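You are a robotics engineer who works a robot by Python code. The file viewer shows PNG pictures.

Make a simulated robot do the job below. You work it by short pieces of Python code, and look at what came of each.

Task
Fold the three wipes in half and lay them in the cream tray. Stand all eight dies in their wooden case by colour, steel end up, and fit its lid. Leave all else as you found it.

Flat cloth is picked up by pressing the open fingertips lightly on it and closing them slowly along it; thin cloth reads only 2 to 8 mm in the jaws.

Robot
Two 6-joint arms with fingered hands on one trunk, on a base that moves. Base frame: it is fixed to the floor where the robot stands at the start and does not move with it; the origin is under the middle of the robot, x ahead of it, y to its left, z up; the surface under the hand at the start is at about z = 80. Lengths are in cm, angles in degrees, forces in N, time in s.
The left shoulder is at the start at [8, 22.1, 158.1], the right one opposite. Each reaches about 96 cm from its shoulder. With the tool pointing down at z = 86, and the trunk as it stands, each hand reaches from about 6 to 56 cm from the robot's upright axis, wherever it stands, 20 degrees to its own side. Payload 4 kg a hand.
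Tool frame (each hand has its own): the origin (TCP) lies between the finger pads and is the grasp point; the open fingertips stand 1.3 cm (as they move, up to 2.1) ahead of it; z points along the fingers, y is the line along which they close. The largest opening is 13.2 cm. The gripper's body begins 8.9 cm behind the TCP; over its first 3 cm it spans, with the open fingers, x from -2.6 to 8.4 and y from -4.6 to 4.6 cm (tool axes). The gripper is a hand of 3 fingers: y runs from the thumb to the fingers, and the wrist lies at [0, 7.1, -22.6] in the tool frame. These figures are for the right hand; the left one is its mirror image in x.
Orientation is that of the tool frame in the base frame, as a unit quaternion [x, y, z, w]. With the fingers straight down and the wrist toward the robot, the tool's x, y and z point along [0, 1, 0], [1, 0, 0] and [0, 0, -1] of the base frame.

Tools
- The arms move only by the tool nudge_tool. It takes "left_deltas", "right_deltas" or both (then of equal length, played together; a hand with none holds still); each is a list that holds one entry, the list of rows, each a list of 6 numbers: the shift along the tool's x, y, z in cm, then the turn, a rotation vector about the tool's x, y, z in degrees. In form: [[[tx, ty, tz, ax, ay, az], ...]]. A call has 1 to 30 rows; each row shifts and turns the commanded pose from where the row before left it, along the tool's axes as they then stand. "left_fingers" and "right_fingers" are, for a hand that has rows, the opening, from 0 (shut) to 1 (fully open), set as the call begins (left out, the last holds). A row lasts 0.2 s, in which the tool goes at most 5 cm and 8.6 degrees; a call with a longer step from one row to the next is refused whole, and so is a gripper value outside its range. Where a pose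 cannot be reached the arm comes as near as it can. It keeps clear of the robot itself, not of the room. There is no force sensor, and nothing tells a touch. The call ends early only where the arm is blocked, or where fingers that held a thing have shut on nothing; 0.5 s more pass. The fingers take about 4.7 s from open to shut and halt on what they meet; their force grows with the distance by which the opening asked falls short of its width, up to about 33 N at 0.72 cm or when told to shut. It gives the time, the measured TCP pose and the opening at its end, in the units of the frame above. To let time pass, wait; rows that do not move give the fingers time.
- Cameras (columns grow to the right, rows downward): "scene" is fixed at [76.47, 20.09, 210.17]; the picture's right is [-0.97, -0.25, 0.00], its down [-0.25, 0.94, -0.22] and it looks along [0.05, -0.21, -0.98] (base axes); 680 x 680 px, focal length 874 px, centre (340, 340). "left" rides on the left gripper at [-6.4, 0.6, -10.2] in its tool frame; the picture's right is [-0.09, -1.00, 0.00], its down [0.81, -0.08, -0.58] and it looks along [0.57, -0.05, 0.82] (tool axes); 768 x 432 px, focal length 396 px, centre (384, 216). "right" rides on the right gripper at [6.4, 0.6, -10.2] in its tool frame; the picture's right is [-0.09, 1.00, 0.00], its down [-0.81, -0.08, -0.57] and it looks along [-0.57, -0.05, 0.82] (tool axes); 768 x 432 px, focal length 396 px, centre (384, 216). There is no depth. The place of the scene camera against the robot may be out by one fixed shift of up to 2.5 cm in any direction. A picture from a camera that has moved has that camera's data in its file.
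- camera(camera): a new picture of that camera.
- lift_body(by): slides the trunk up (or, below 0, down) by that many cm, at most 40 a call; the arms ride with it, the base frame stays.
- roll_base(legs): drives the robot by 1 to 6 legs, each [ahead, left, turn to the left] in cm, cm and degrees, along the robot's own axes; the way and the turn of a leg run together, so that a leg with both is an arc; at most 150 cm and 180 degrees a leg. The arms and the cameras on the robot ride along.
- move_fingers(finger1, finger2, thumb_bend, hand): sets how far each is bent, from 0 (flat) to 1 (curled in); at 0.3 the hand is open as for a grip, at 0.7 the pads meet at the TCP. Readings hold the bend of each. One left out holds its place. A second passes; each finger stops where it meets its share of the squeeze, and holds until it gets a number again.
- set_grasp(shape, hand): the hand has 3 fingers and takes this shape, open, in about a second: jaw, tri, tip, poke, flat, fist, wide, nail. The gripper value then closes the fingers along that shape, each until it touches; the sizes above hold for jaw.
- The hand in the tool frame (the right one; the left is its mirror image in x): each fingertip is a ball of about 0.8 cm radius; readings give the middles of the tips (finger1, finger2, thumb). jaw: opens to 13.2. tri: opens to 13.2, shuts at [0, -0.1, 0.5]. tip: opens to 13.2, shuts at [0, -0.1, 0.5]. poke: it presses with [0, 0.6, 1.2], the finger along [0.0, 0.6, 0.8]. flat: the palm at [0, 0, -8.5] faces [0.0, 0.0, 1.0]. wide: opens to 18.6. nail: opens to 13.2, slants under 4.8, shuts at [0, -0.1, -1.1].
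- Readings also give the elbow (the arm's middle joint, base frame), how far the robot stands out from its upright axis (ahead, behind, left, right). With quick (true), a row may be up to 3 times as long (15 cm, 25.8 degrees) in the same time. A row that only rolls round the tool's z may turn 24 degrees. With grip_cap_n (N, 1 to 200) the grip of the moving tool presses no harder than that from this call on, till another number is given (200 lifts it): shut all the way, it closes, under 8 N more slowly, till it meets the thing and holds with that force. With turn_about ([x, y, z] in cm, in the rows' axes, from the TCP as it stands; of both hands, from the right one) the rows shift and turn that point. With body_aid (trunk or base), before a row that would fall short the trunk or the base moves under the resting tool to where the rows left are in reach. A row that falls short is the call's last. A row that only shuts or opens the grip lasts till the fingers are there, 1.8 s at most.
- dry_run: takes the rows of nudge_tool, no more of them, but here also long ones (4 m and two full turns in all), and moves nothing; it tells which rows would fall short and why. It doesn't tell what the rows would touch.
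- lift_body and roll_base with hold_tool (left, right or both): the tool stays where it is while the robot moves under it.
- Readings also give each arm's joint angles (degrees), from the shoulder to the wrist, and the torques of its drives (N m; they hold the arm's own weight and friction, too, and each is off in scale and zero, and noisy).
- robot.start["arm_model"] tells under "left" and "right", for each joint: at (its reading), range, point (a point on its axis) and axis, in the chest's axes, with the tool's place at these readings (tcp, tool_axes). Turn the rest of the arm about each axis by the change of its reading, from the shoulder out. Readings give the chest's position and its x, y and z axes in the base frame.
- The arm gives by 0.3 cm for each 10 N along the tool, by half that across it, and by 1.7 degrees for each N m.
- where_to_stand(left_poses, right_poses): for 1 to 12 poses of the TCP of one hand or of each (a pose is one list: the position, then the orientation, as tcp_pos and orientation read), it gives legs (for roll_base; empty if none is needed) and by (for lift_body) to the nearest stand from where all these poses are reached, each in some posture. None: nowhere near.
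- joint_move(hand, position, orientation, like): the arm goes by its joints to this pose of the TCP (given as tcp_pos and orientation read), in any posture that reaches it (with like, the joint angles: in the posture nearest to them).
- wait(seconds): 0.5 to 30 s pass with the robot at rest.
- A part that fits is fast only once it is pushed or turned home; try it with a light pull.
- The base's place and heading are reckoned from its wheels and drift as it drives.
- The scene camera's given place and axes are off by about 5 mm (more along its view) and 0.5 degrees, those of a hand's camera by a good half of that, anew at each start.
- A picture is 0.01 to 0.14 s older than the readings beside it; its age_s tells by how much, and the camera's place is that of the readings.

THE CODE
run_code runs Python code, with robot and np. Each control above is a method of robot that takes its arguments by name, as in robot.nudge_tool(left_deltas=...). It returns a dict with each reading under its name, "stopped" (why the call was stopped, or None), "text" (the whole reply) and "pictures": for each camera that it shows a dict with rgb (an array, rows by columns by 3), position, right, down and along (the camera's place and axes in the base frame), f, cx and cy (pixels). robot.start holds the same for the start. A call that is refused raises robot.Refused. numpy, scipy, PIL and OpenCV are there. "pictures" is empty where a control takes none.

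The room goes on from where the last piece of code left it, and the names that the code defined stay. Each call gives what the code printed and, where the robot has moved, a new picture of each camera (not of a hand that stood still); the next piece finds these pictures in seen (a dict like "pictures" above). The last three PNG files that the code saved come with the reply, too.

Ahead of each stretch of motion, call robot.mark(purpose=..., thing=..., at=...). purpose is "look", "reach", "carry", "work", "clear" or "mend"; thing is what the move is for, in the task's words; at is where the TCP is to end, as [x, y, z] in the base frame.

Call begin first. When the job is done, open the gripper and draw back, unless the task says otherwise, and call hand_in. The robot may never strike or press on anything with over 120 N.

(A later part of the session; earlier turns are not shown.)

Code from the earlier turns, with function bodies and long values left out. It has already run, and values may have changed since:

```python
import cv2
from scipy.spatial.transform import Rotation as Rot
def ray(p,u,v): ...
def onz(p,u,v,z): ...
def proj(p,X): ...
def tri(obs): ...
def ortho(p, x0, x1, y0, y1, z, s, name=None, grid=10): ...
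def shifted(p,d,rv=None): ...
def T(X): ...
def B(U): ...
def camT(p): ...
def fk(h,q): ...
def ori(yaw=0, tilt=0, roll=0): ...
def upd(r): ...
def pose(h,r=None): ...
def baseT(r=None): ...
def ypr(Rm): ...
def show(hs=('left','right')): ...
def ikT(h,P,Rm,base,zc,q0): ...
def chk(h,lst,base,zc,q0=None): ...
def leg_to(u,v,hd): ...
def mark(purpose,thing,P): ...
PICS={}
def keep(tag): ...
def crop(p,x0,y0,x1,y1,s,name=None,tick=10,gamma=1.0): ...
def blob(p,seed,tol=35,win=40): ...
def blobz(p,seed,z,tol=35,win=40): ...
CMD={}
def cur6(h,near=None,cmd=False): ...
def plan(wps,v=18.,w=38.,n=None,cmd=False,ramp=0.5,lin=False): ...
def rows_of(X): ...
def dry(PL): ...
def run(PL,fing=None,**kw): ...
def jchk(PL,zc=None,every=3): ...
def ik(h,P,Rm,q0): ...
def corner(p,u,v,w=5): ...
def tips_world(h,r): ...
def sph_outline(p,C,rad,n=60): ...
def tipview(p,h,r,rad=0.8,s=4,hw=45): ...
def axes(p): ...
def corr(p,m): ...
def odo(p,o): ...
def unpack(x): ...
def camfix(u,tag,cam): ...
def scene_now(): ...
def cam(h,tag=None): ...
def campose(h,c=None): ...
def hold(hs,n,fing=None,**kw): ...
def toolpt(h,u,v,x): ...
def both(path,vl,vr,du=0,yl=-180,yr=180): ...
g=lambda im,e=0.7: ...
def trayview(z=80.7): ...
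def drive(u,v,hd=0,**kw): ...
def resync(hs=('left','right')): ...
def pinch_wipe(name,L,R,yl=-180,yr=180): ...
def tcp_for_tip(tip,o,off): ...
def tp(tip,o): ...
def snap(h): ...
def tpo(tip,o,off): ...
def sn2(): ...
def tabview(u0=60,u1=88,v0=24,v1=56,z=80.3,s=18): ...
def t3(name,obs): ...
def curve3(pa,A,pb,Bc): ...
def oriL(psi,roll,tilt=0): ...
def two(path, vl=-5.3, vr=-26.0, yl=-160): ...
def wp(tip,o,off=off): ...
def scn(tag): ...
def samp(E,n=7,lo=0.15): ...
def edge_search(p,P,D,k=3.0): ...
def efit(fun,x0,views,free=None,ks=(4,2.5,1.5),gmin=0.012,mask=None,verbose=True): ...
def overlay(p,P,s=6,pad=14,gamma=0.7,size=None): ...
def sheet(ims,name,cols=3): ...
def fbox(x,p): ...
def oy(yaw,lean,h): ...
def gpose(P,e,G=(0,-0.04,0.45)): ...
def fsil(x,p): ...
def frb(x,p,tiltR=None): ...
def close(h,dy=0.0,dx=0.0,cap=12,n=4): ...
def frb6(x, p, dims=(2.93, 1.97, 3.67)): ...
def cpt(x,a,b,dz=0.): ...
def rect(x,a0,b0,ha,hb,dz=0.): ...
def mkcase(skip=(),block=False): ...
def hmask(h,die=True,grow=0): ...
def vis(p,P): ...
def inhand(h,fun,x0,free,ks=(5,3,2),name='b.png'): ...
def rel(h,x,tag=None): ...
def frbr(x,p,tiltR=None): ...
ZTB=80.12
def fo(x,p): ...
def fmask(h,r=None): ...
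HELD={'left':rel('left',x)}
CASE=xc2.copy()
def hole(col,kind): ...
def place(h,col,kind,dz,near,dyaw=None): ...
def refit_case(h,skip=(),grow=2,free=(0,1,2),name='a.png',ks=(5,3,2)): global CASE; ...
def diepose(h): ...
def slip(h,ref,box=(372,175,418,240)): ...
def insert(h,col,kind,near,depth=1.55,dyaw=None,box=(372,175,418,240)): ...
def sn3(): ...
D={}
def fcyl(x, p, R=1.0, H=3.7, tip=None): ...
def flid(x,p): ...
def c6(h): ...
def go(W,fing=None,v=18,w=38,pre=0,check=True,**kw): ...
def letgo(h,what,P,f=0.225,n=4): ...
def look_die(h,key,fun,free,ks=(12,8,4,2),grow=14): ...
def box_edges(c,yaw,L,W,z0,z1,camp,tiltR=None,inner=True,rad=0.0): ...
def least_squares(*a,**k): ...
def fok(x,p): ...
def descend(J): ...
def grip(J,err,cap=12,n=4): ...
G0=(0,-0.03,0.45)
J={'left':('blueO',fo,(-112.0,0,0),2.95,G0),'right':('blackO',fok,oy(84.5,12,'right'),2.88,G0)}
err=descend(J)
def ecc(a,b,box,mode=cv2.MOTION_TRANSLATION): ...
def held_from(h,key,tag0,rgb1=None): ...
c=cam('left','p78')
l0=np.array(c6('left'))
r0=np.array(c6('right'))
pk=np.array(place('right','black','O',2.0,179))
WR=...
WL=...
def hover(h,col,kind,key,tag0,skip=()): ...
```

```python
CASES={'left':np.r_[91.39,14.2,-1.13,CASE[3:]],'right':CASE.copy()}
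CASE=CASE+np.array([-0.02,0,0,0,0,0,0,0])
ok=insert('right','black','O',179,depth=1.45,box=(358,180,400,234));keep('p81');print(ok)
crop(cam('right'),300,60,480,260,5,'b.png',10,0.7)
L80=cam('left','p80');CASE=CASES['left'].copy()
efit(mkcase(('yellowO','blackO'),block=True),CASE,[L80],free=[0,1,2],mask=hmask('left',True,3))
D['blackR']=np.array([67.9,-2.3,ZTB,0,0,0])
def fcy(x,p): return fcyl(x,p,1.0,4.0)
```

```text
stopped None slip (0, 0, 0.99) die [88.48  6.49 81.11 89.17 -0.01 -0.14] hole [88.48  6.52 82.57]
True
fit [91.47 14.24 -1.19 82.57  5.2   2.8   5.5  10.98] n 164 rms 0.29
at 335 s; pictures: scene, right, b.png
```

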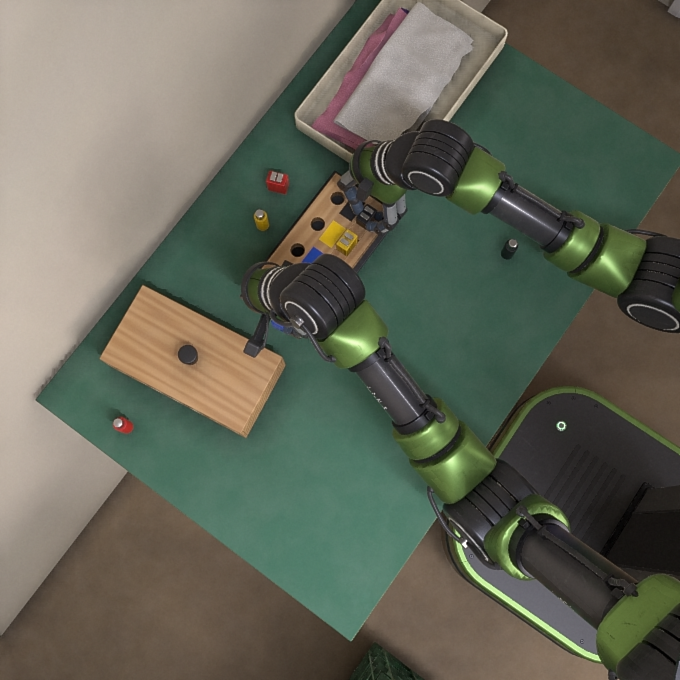

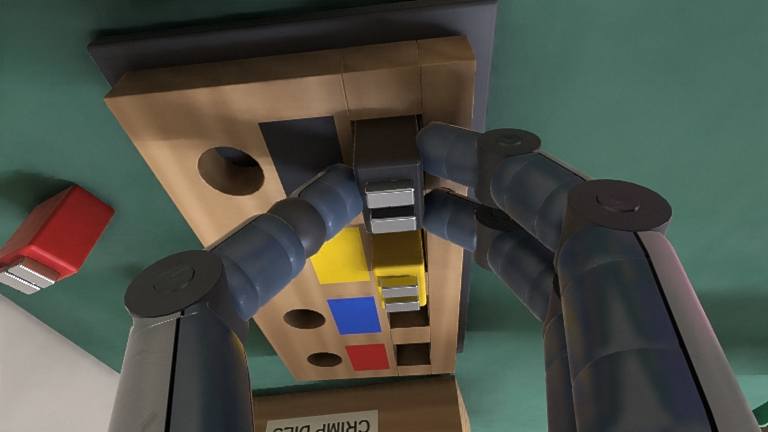

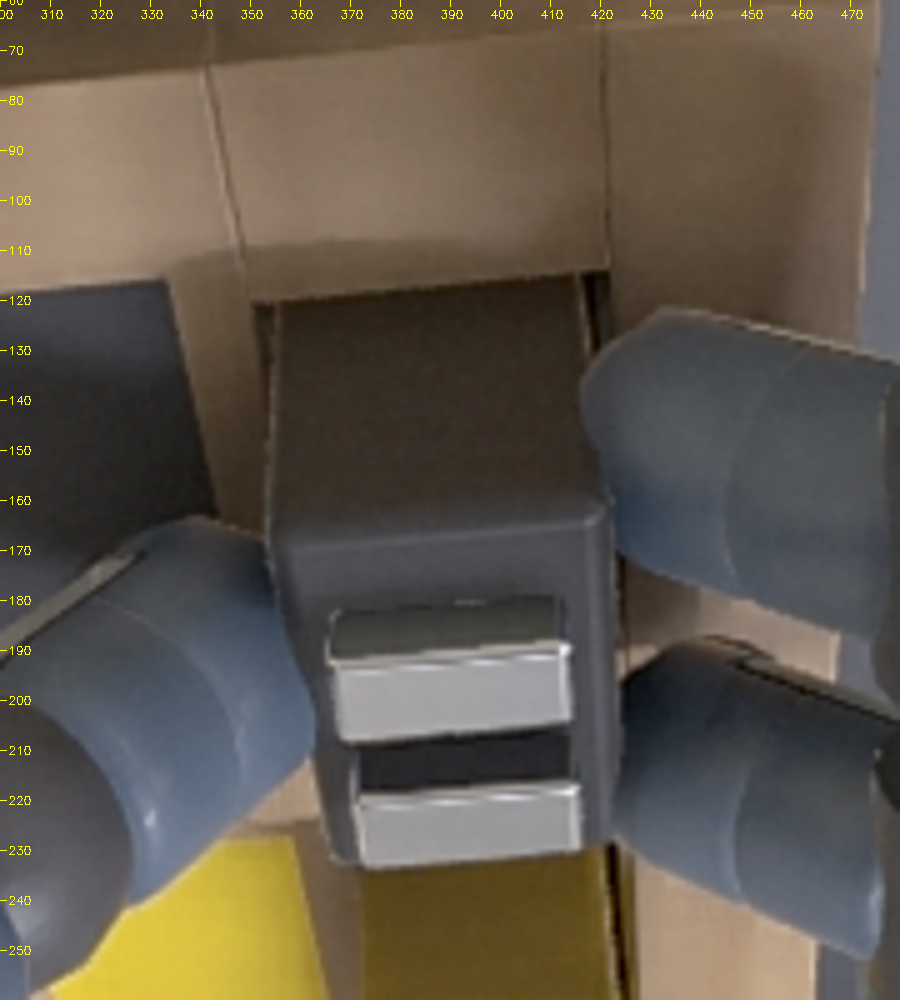

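```python
resync();l0=c6('left');r0=np.array(c6('right'))
letgo('right','black oblong die',r0[:3]+[0,0,3.5])
GR=(0,0.2,0.45);eKR=(168,0,0)
WR=[tuple(r0+[0,-0.3,3.3,0,0,0]),(80,2,89.5,173,0,5),gpose((68.5,-2.1,88.2),eKR,GR),gpose((67.9,-2.3,87.2),eKR,GR)]
WL=[l0,tuple(np.array(l0)+[0,-2.5,-0.3,-2,0,0]),place('left','blue','O',2.6,-181),place('left','blue','O',0.6,-181)]
mark('carry','blue oblong die',np.array(WL[-1][:3])-[0,0,2.1])
r=go({'left':WL,'right':WR},v=14,w=36);show()
snap('right');snap('left');snap('scene');keep('p82');resync()
hover('left','blue','O','blueO','p79',skip=('yellowO','blackO'))
im=look_die('right','blackR',fcy,[0,1]);sheet([im],'c.png')
```

```text
t 340.6 base [24.1  16.92 -0.19] chest z 134.07 out [71.0, 29.0, 32.0, 30.0]
left [88.52 16.96 86.44] yaw/tilt/roll [-179.39   -1.39    0.81] w 1.49 q [-24.4, 27.7, 0.0, 79.7, -16.7, -72.4, -155.3] 
    tips [[-1.27, 1.38, 0.53], [1.21, 1.51, 0.39], [0.04, -1.68, 0.41]] bend [0.66, 0.66, 0.66] tq [1.5, 23.79, 0.06, 5.11, -0.17, 0.28, -0.03]
right [68.   -2.04 87.77] yaw/tilt/roll [167.54   0.09  -0.08] w 2.94 q [-9.1, -9.3, 0.0, 129.5, -14.0, -82.4, -161.4] 
    tips [[1.25, 2.36, 0.58], [-1.15, 2.37, 0.57], [0.02, -2.38, 0.38]] bend [0.61, 0.61, 0.61] tq [0.63, 5.1, -0.25, 5.4, -0.22, 0.36, -0.09]
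fit [91.42 14.2  -1.13 82.57  5.2   2.8   5.5  10.98] n 140 rms 0.39
since closing: (5, -1, 0.94)
die [ 88.55  16.97  83.1  -91.27   0.15   0.05] hole [88.67 16.86 82.57] err [-0.12  0.11]
fit [67.75 -1.71 80.12  0.    0.    0.  ] n 26 rms 0.29
at 341 s; pictures: scene, right, left, a.png, b.png, c.png
```

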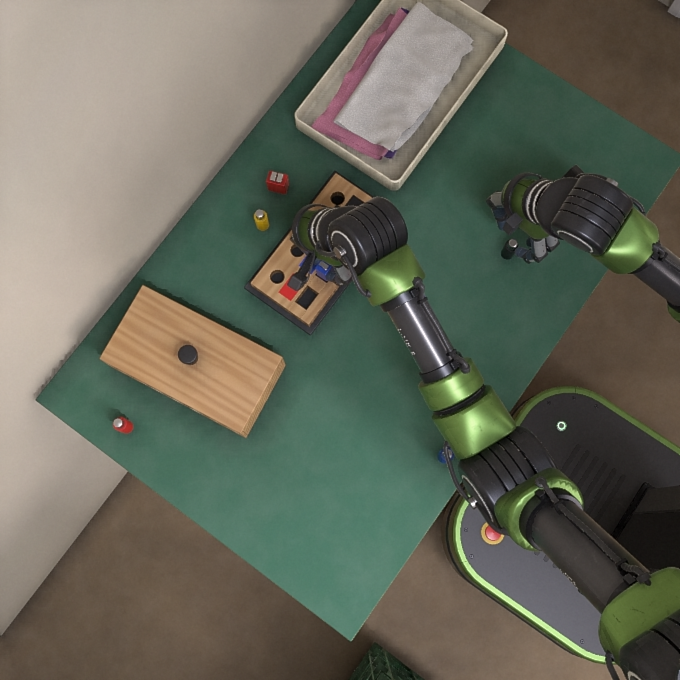

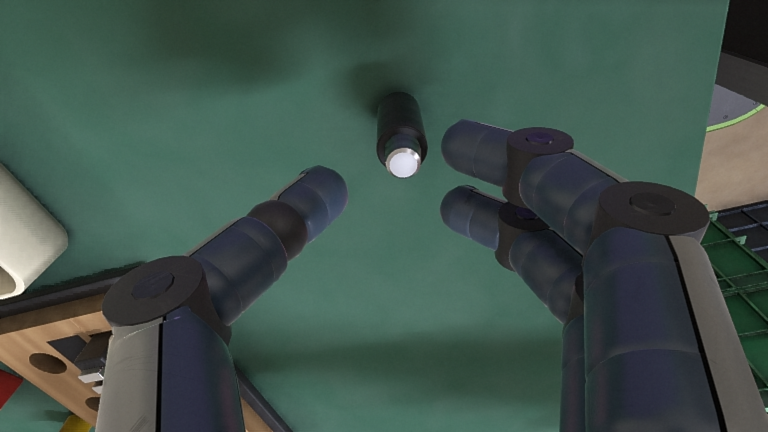

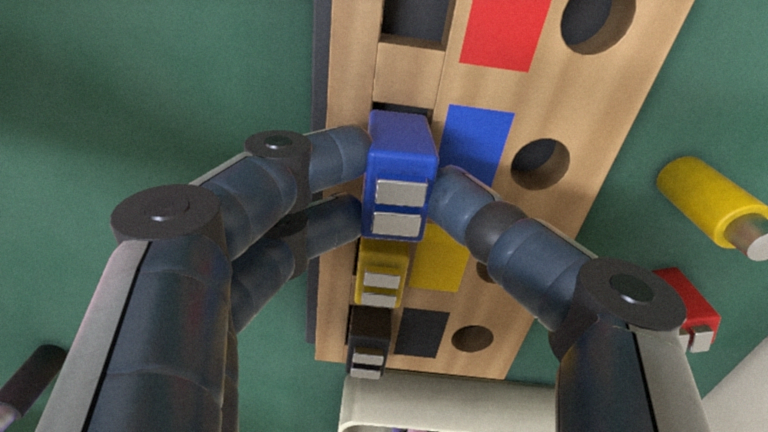

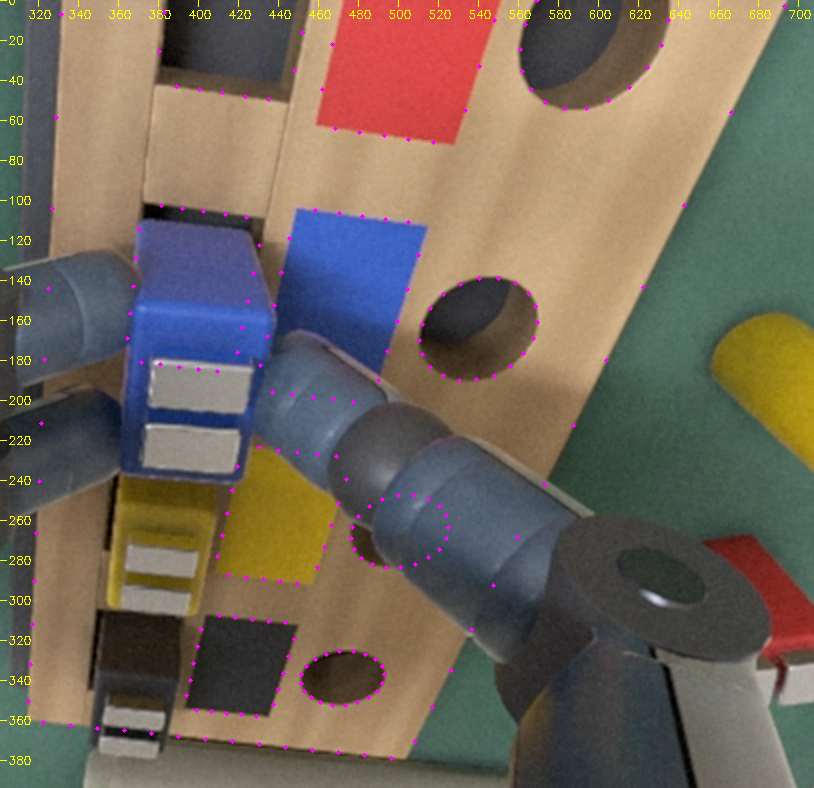

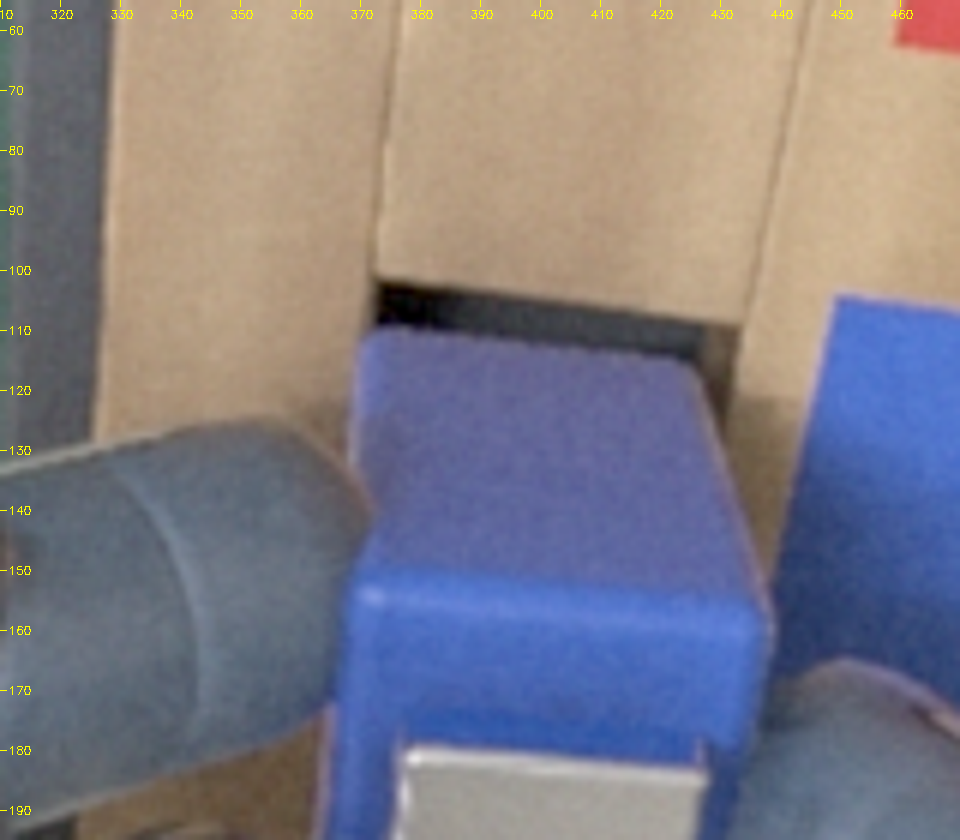

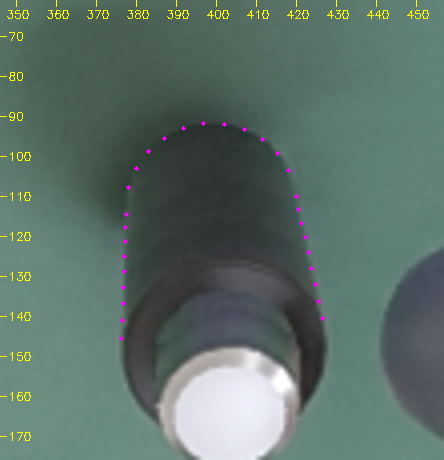

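```python
def refit_held(h,fun,free,ks=(6,4,2.5),ymax=228,name='b.png'):
    c=cam(h);d=diepose(h);x0=np.r_[d[:3],d[3],0,0];fm=fmask(h)
    x=efit(fun,x0,[c],free=free,ks=ks,mask=lambda c,y:fm(c,y)*(y[:,1]<ymax));sheet([overlay(c,fun(x,c)[0],size=800,pad=25,gamma=0.8)],name);return x
x=refit_held('left',fo,[0,1,3,5]);print(rel('left',x)[0])
keepD=HELD['left'];held_from('left','blueO','p78');print(diepose('left'));print(hole('blue','O'))
```

```text
fit [ 88.56  16.95  83.1  -90.27   0.     2.74] n 21 rms 0.37
[ 0.06 -0.12  3.37]
left blueO foot px [-1.57  2.89] 0.687 top px [ 5.82 -0.5 ] -0.87 0.929 | tilt [-3.03 -0.86] dyaw 1.0 in tool [0.07 0.01 3.37]
[ 88.43  16.94  83.1  -88.86  -1.25   3.89]
[88.67 16.86 82.57]
at 341 s; pictures: b.png
```

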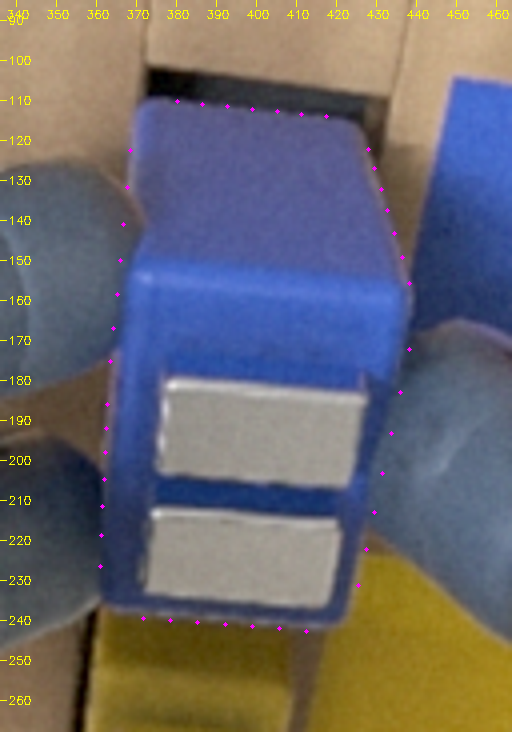

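```python
HELD['left']=rel('left',x);CASES['left']=CASE.copy()
mark('carry','blue oblong die',(88.6,16.9,84.4))
ok=insert('left','blue','O',-181);keep('p83');print(ok)
crop(cam('left'),300,60,500,260,5,'b.png',10,0.9)
```

```text
stopped None slip (-1, 1, 0.98) die [ 88.67  16.82  81.   -91.17  -0.01   0.21] hole [88.67 16.86 82.57]
True
at 343 s; pictures: scene, left, b.png
```

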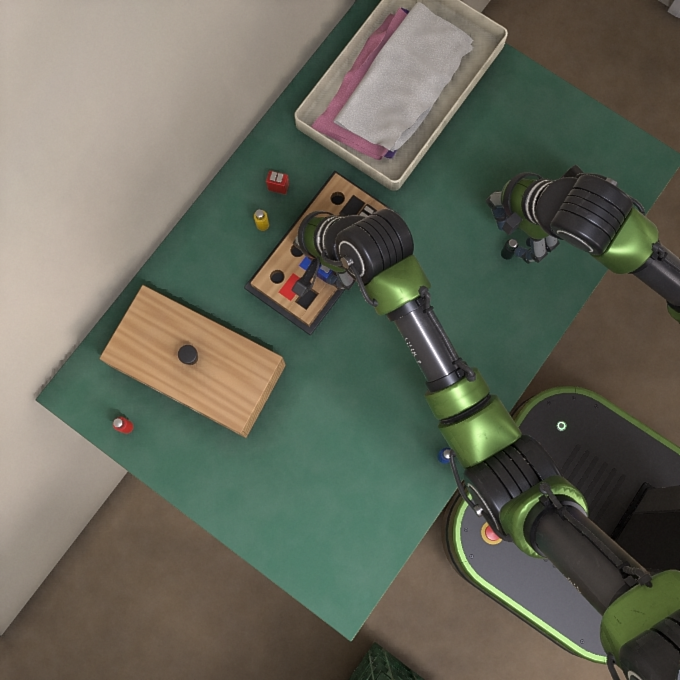

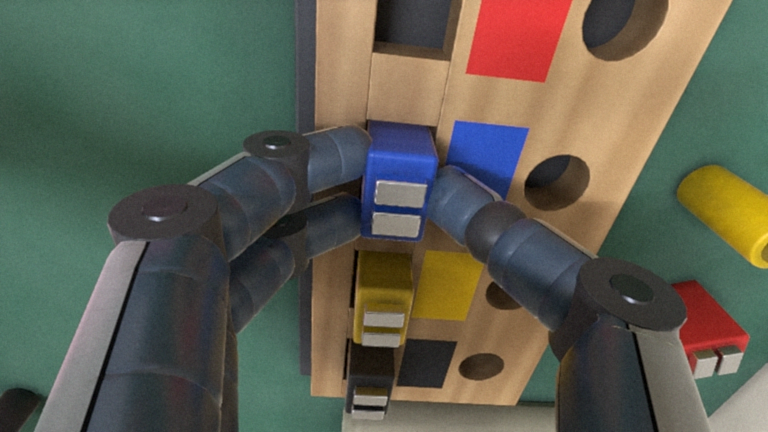

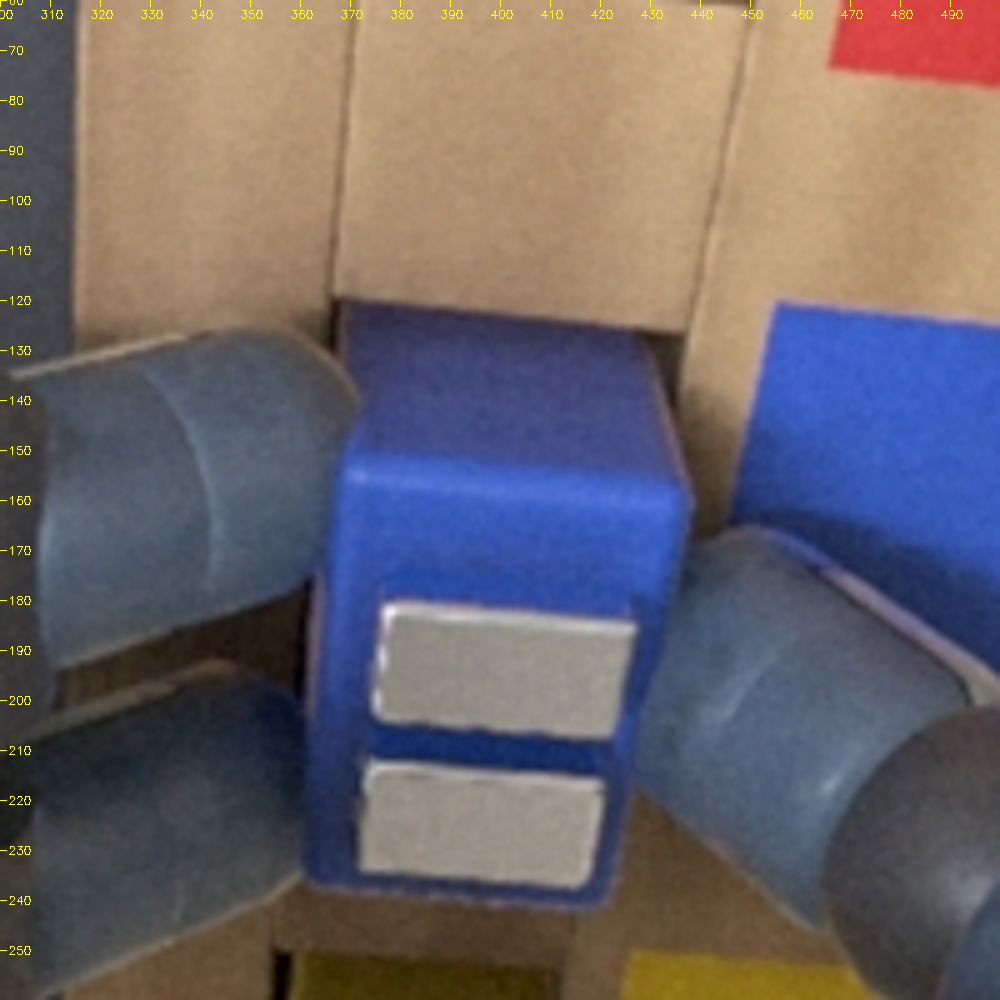

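```python
resync();l0=np.array(c6('left'))
letgo('left','blue oblong die',l0[:3]+[0,0,3.3])
eRR=(-152,0,0);xr=D['redR']
WL=[tuple(l0+[0,0,3.3,0,0,0]),(89.3,26,92,-173,0,0),(93.5,43,94.8,-158,0,0),gpose((99.6,53,90.3),eRR,GR),gpose((xr[0],xr[1],87.2),eRR,GR)]
mark('reach','red round die',(xr[0],xr[1],83.8))
r=go({'left':WL},v=18,w=36);show(('left',))
snap('left');snap('scene');keep('p84');resync()
sheet([look_die('left','redR',fcy,[0,1],ks=(8,4,2))],'c.png')
crop(scene_now(),240,165,410,340,5,'a.png',20,0.9)
```

```text
t 348.7 base [24.1  16.92 -0.19] chest z 134.07 out [82.0, 29.0, 44.0, 30.0]
left [100.23  53.43  87.64] yaw/tilt/roll [-152.3     0.21   -0.08] w 2.78 q [10.1, 42.5, 0.0, 56.1, -12.8, -60.3, -159.8] 
    tips [[-1.13, 2.33, 0.54], [1.21, 2.31, 0.47], [0.0, -2.42, 0.44]] bend [0.61, 0.61, 0.62] tq [1.13, 27.5, 0.06, 4.91, -0.12, 0.13, 0.02]
fit [99.97 53.28 80.12  0.    0.    0.  ] n 29 rms 0.60
at 349 s; pictures: scene, left, c.png, a.png
```

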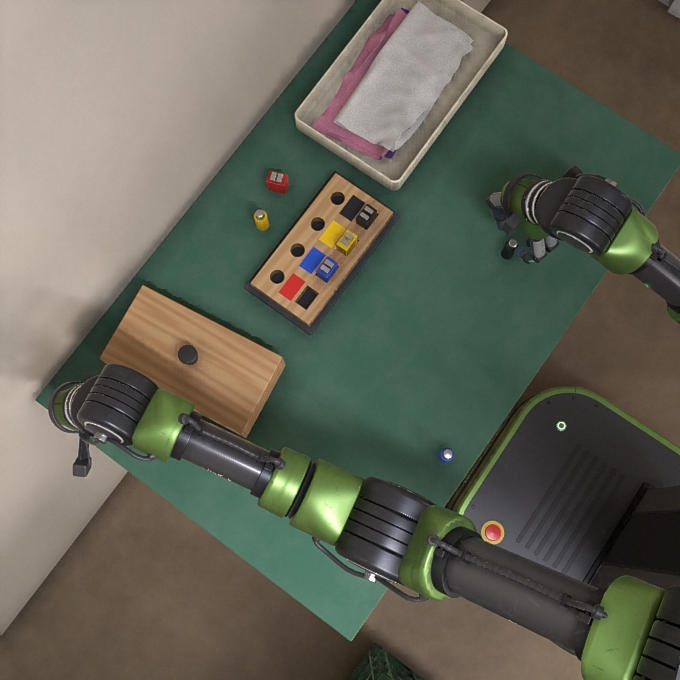

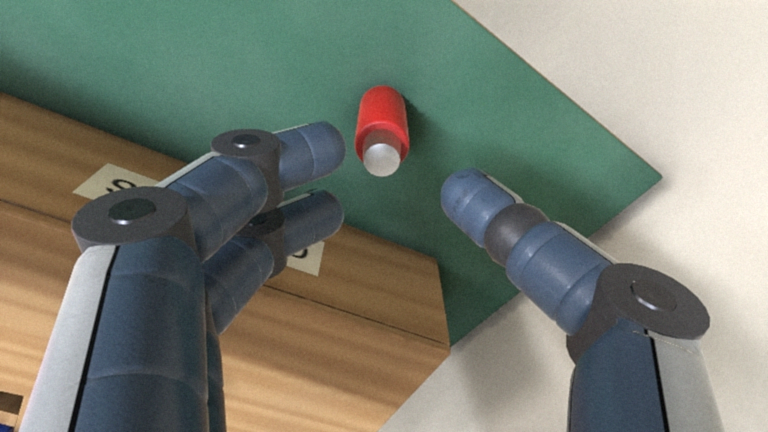

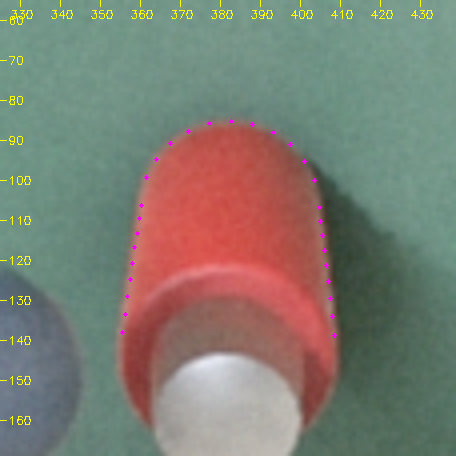

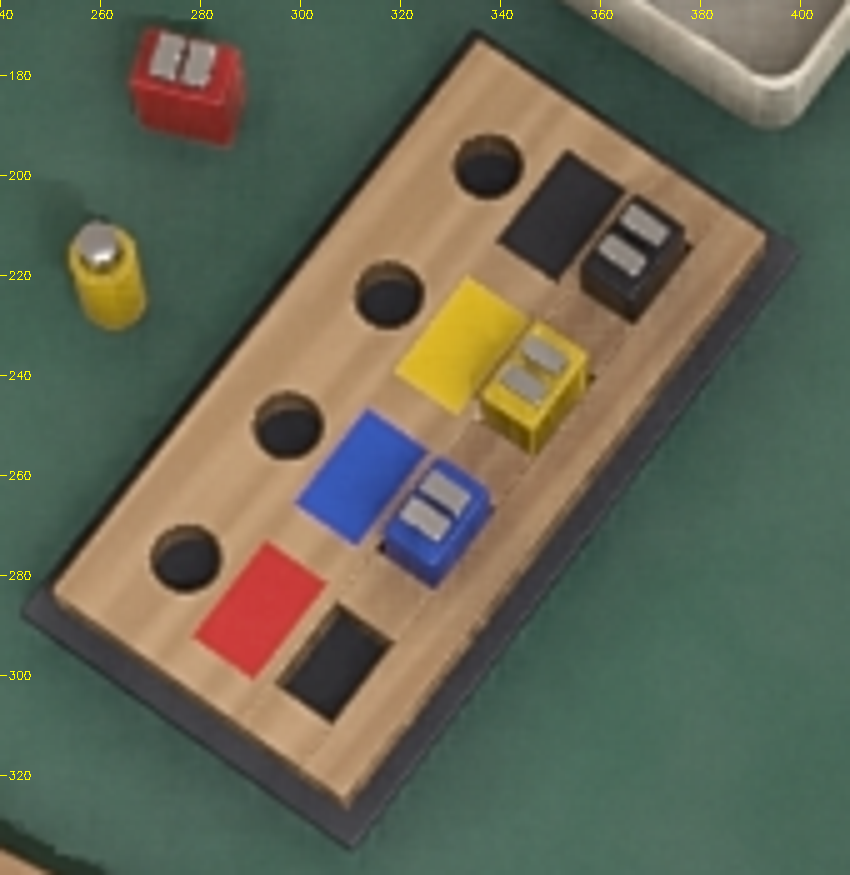

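```python
def grip(J,err,tag0,cap=12,n=4):
    k={}
    for h in J:
        p,Rm=CMD[h];d=Rm@err[h];d[2]=0;d=Rm.T@d
        if np.linalg.norm(d)<0.04:d=d*0
        k[h+'_deltas']=[[list(map(float,d))+[0,0,0]]+[[0]*6]*(n-1)];k[h+'_fingers']=0.0;CMD[h]=(p+Rm@d,Rm)
    r=upd(robot.nudge_tool(**k,grip_cap_n=cap));ims=[]
    for h,(key,fun,e,hg,G) in J.items():
        snap(h);c=cam(h);print(h,'width',r[h+'_gripper_width'],r[h+'_fingertips'])
        held_from(h,key,tag0);d=diepose(h)
        ims.append(overlay(c,fun(np.r_[d[:3],d[3],d[4],d[5]],c)[0],size=560,pad=60))
    sheet(ims,'b.png')
J={'left':('redR',fcy,eRR,3.2,GR),'right':('blackR',fcy,eKR,3.2,GR)}
mark('reach','red and black round dies',(100.0,53.3,83.8))
err=descend(J);keep('p85')
if max(np.linalg.norm(e[:2]) for e in err.values())<0.2: grip(J,err,'p85',cap=10);keep('p86')
```

```text
fit [99.97 53.27 80.12  0.    0.    0.  ] n 28 rms 0.57
left centring error [-0.03  0.05  0.12] tool [100.2   53.36  83.89] [-151.76    0.12   -0.01]
fit [67.74 -1.71 80.12  0.    0.    0.  ] n 28 rms 0.35
right centring error [-0.01  0.01  0.01] tool [67.95 -1.76 83.78] [168.05  -0.03  -0.12]
left width 0.9 [[-1.26, 1.41, 0.56], [1.21, 1.34, 0.49], [-0.02, -1.33, 0.29]]
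left redR foot px [0.96 2.17] 0.743 top px [-3.88  2.37] 0.0 0.971 | tilt [ 0.91 -1.38] dyaw 0.0 in tool [0.04 0.21 3.77]
right width 0.88 [[1.19, 1.43, 0.64], [-1.16, 1.21, 0.56], [0.0, -1.48, 0.41]]
right blackR foot px [ 0.01 -1.21] 0.922 top px [4.25 0.26] 0.0 0.972 | tilt [-1.05 -1.17] dyaw 0.0 in tool [0.03 0.21 3.66]
at 354 s; pictures: scene, right, left, a.png, b.png
```

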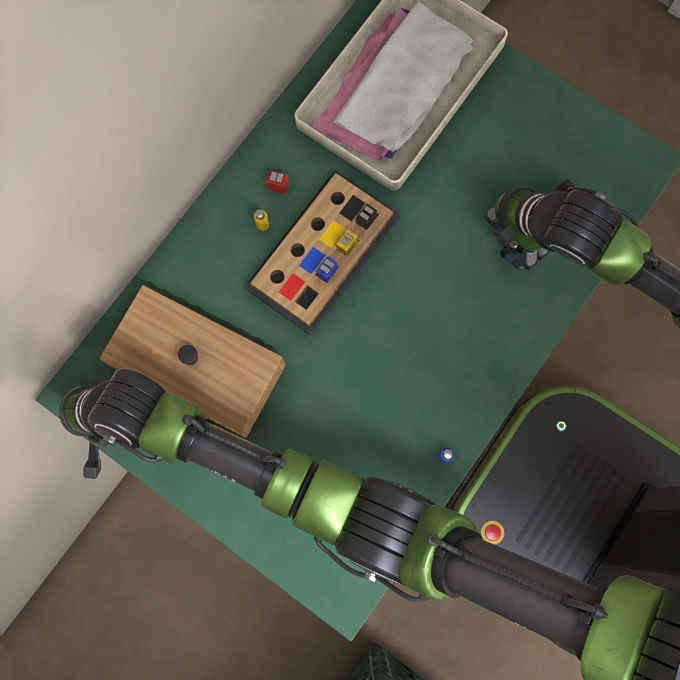

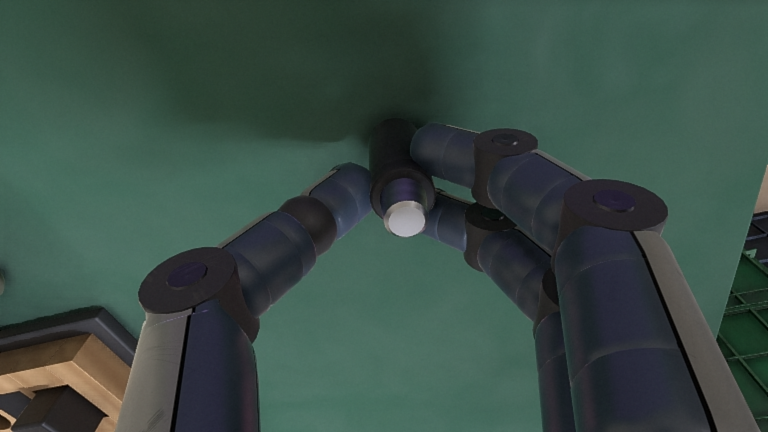

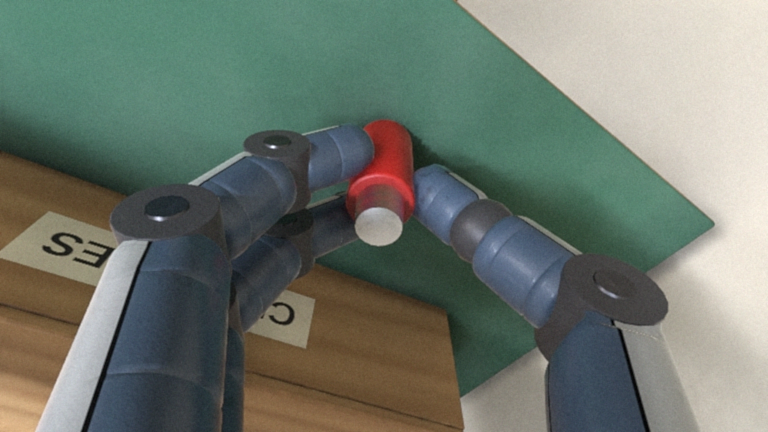

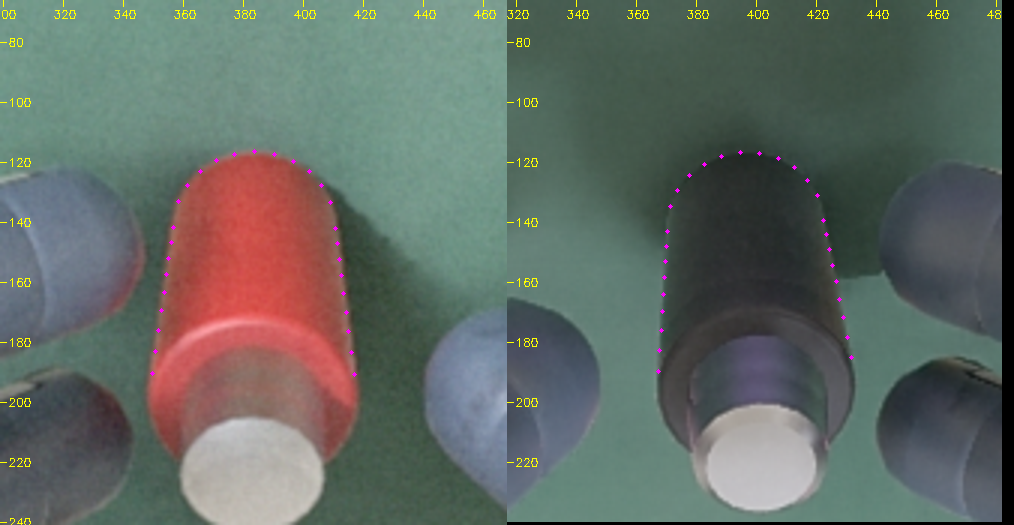

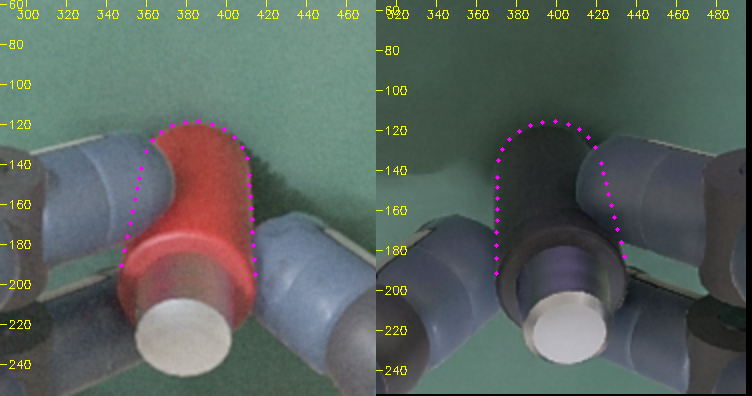

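```python
def ftop(x,p,R=0.65,H=5.2):
    Rt=Rot.from_euler('xy',x[4:6],degrees=True).as_matrix();o=np.array(x[:3]);cl=Rt.T@(p['position']-o);az=np.arctan2(cl[1],cl[0])
    t=az+np.pi+np.linspace(-1.7,1.7,15)
    return o+np.stack([R*np.cos(t),R*np.sin(t),H+0*t],1)@Rt.T,np.stack([-np.sin(t),np.cos(t),0*t],1)@Rt.T
for h,k,tg in (('left','redR','p84'),('left','redR','p85'),('right','blackR','p82'),('right','blackR','p85')):
    efit(lambda y,p:ftop(D[k],p,y[0],y[1]),[0.62,5.15],[cam(h,tg)],ks=(6,4,2))
resync();l0=np.array(c6('left'));r0=np.array(c6('right'));CASE=CASES['right'].copy()
WR=[tuple(r0+[0,0,3.2,0,0,0]),(76,0.5,90.2,171,0,0),(88,5.2,90.8,175,0,0),place('right','black','R',3.0,176,8),place('right','black','R',0.6,176,8)]
WL=[tuple(l0+[0,0,4.5,0,0,0]),(97,51.5,92.8,-156,0,0),(91.8,41,93.6,-166,0,0),(92.2,31.5,93,-172,0,0),(93,28.5,92.3,-173,0,0)]
print(np.round(WR,1))
mark('carry','black round die',np.array(WR[-1][:3])-[0,0,2.1])
r=go({'left':WL,'right':WR},v=15,w=36);show()
snap('right');snap('left');keep('p87');resync()
hover('right','black','R','blackR','p86',skip=('yellowO','blackO','blueO'))
print('left since closing',slip('left',PICS['p86']['left']['rgb'],(352,195,405,248)))
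```

```text
fit [0.64 5.15] n 15 rms 0.14
fit [0.63 5.19] n 15 rms 0.18
fit [0.64 4.99] n 12 rms 0.58
fit [0.5 5.3] n 15 rms 0.13
[[ 68.   -1.8  87.  168.1  -0.   -0.1]
 [ 76.    0.5  90.2 171.    0.    0. ]
 [ 88.    5.2  90.8 175.    0.    0. ]
 [ 94.4   6.4  89.2 176.1  -1.3   0.8]
 [ 94.4   6.4  86.8 176.1  -1.3   0.8]]
t 357.4 base [24.1  16.92 -0.19] chest z 134.07 out [76.0, 29.0, 31.0, 31.0]
left [93.03 28.48 92.31] yaw/tilt/roll [-172.99   -0.16   -0.04] w 0.9 q [-12.1, 30.6, 0.0, 85.1, -12.5, -77.5, -162.3] 
    tips [[-1.26, 1.41, 0.56], [1.21, 1.34, 0.49], [-0.02, -1.33, 0.29]] bend [0.66, 0.67, 0.68] tq [1.17, 23.76, 0.05, 5.02, -0.05, 0.24, 0.0]
right [94.32  6.43 86.85] yaw/tilt/roll [176.06  -1.42   0.78] w 0.88 q [-11.8, 31.1, 0.0, 75.0, -9.9, -68.5, -163.5] 
    tips [[1.19, 1.43, 0.64], [-1.16, 1.21, 0.56], [0.0, -1.48, 0.41]] bend [0.66, 0.68, 0.67] tq [0.58, 17.82, -0.57, 6.78, -0.27, 0.57, -0.07]
fit [91.41 14.27 -1.05 82.57  5.2   2.8   5.5  10.98] n 136 rms 0.42
since closing: (0, 0, 0.81)
die [94.08  6.36 83.12  8.07  0.15 -0.02] hole [94.07  6.42 82.57] err [ 0.01 -0.07]
left since closing (1, -1, 0.68)
at 357 s; pictures: scene, right, left, a.png, b.png
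```

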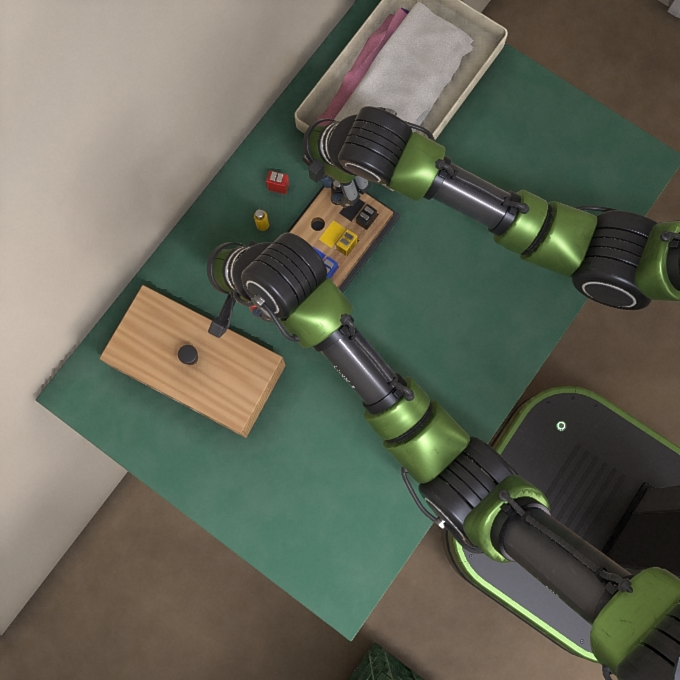

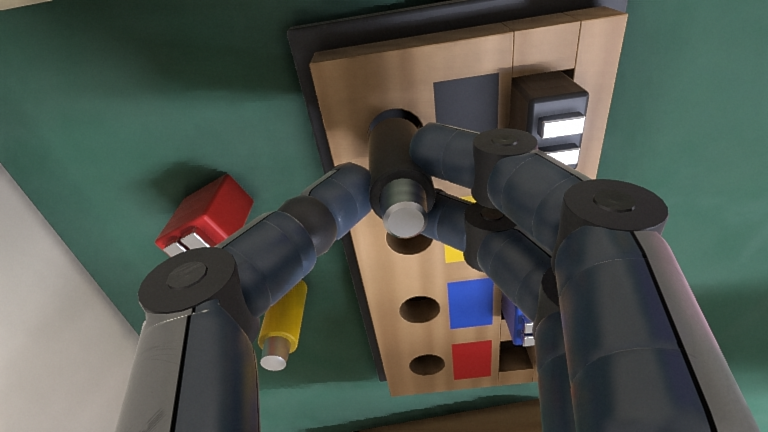

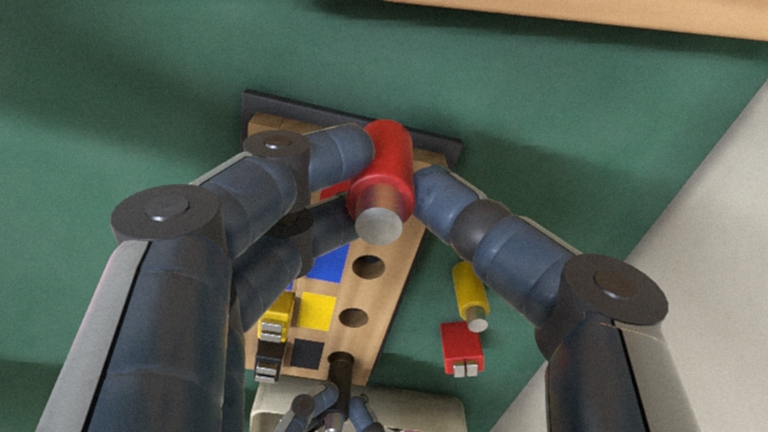

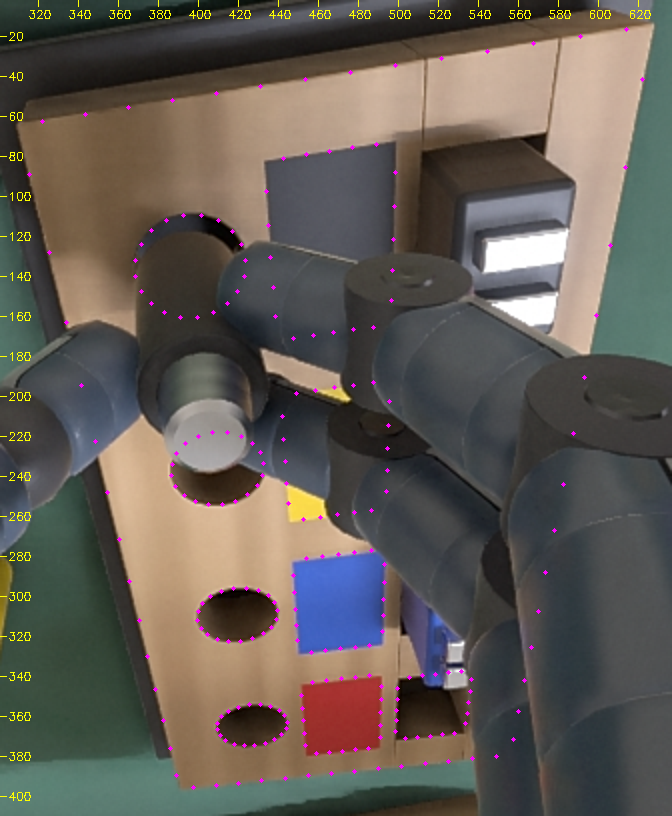

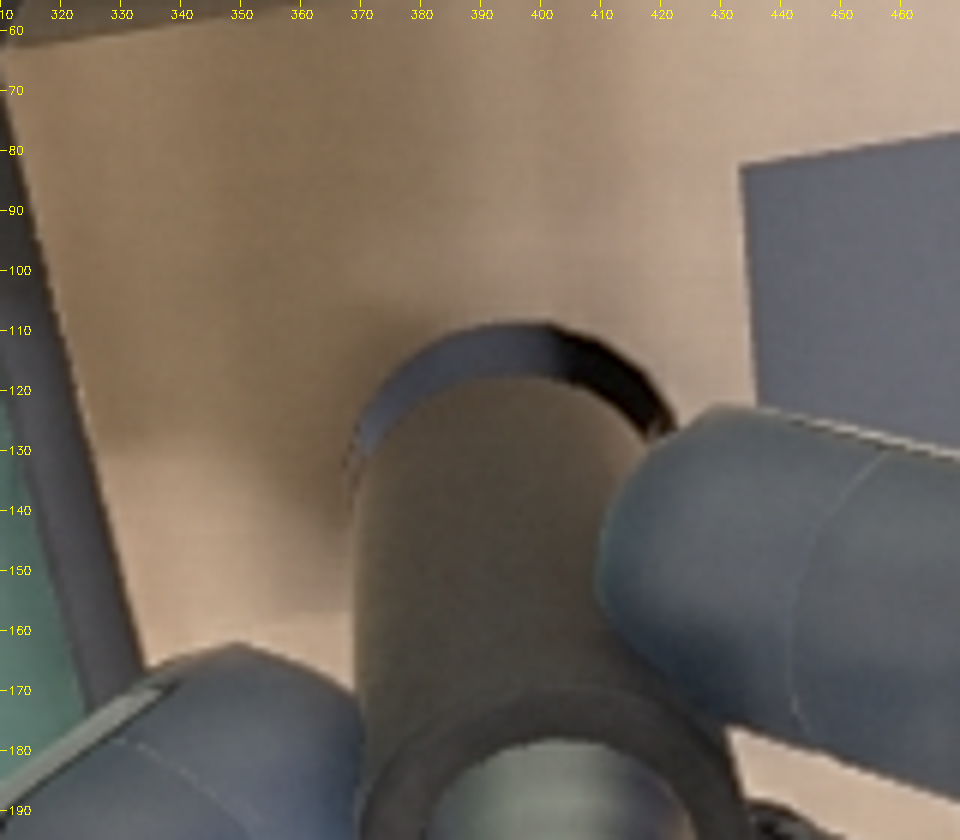

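```python
def fround(x,p):
    a,b=fcyl(x,p,1.0,4.0);c_,d_=ftop(x,p,0.635,5.17);return np.vstack([a,c_]),np.vstack([b,d_])
def refit_round(h,ks=(5,3,2),name='c.png'):
    c=cam(h);d=diepose(h);x0=d.copy();fm=fmask(h)
    x=efit(fround,x0,[c],free=[0,1,4,5],ks=ks,mask=fm);sheet([overlay(c,fround(x,c)[0],size=800,pad=25,gamma=0.7)],name);return x
x=refit_round('right');print(x[:2]-hole('black','R')[:2])
```

```text
fit [94.15  6.42 83.12  8.07  0.73 -0.56] n 26 rms 0.36
[ 0.08 -0.  ]
at 357 s; pictures: c.png
```

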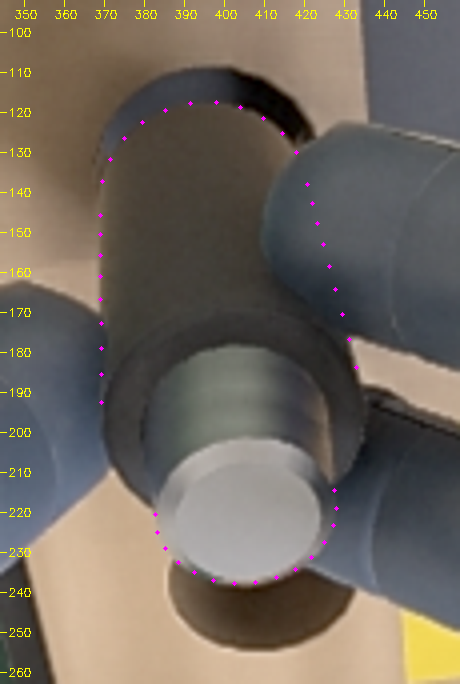

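```python
HELD['right']=rel('right',x);CASES['right']=CASE.copy()
ok=insert('right','black','R',176,dyaw=8,box=(335,172,396,240));keep('p88');print(ok)
crop(cam('right'),310,70,490,260,5,'b.png',10,0.7)
R87=cam('right','p87')
D['yellowR']=efit(fround,D['yellowR'],[R87],free=[0,1],ks=(8,5,3,2),mask=hmask('right',False,3))
D['redO']=efit(fo,[103.35,9.4,ZTB,20,0,0],[R87,cam('right','p80')],free=[0,1,3],ks=(6,4,2),mask=hmask('right',False,3))
```

```text
stopped None slip (-1, -1, 0.89) die [94.08  6.38 81.05  8.08 -0.04 -0.22] hole [94.07  6.42 82.57]
True
fit [101.82  16.19  80.12   0.     0.     0.  ] n 32 rms 0.31
fit [103.45   9.42  80.12  20.95   0.     0.  ] n 58 rms 0.20
at 359 s; pictures: scene, right, b.png
```

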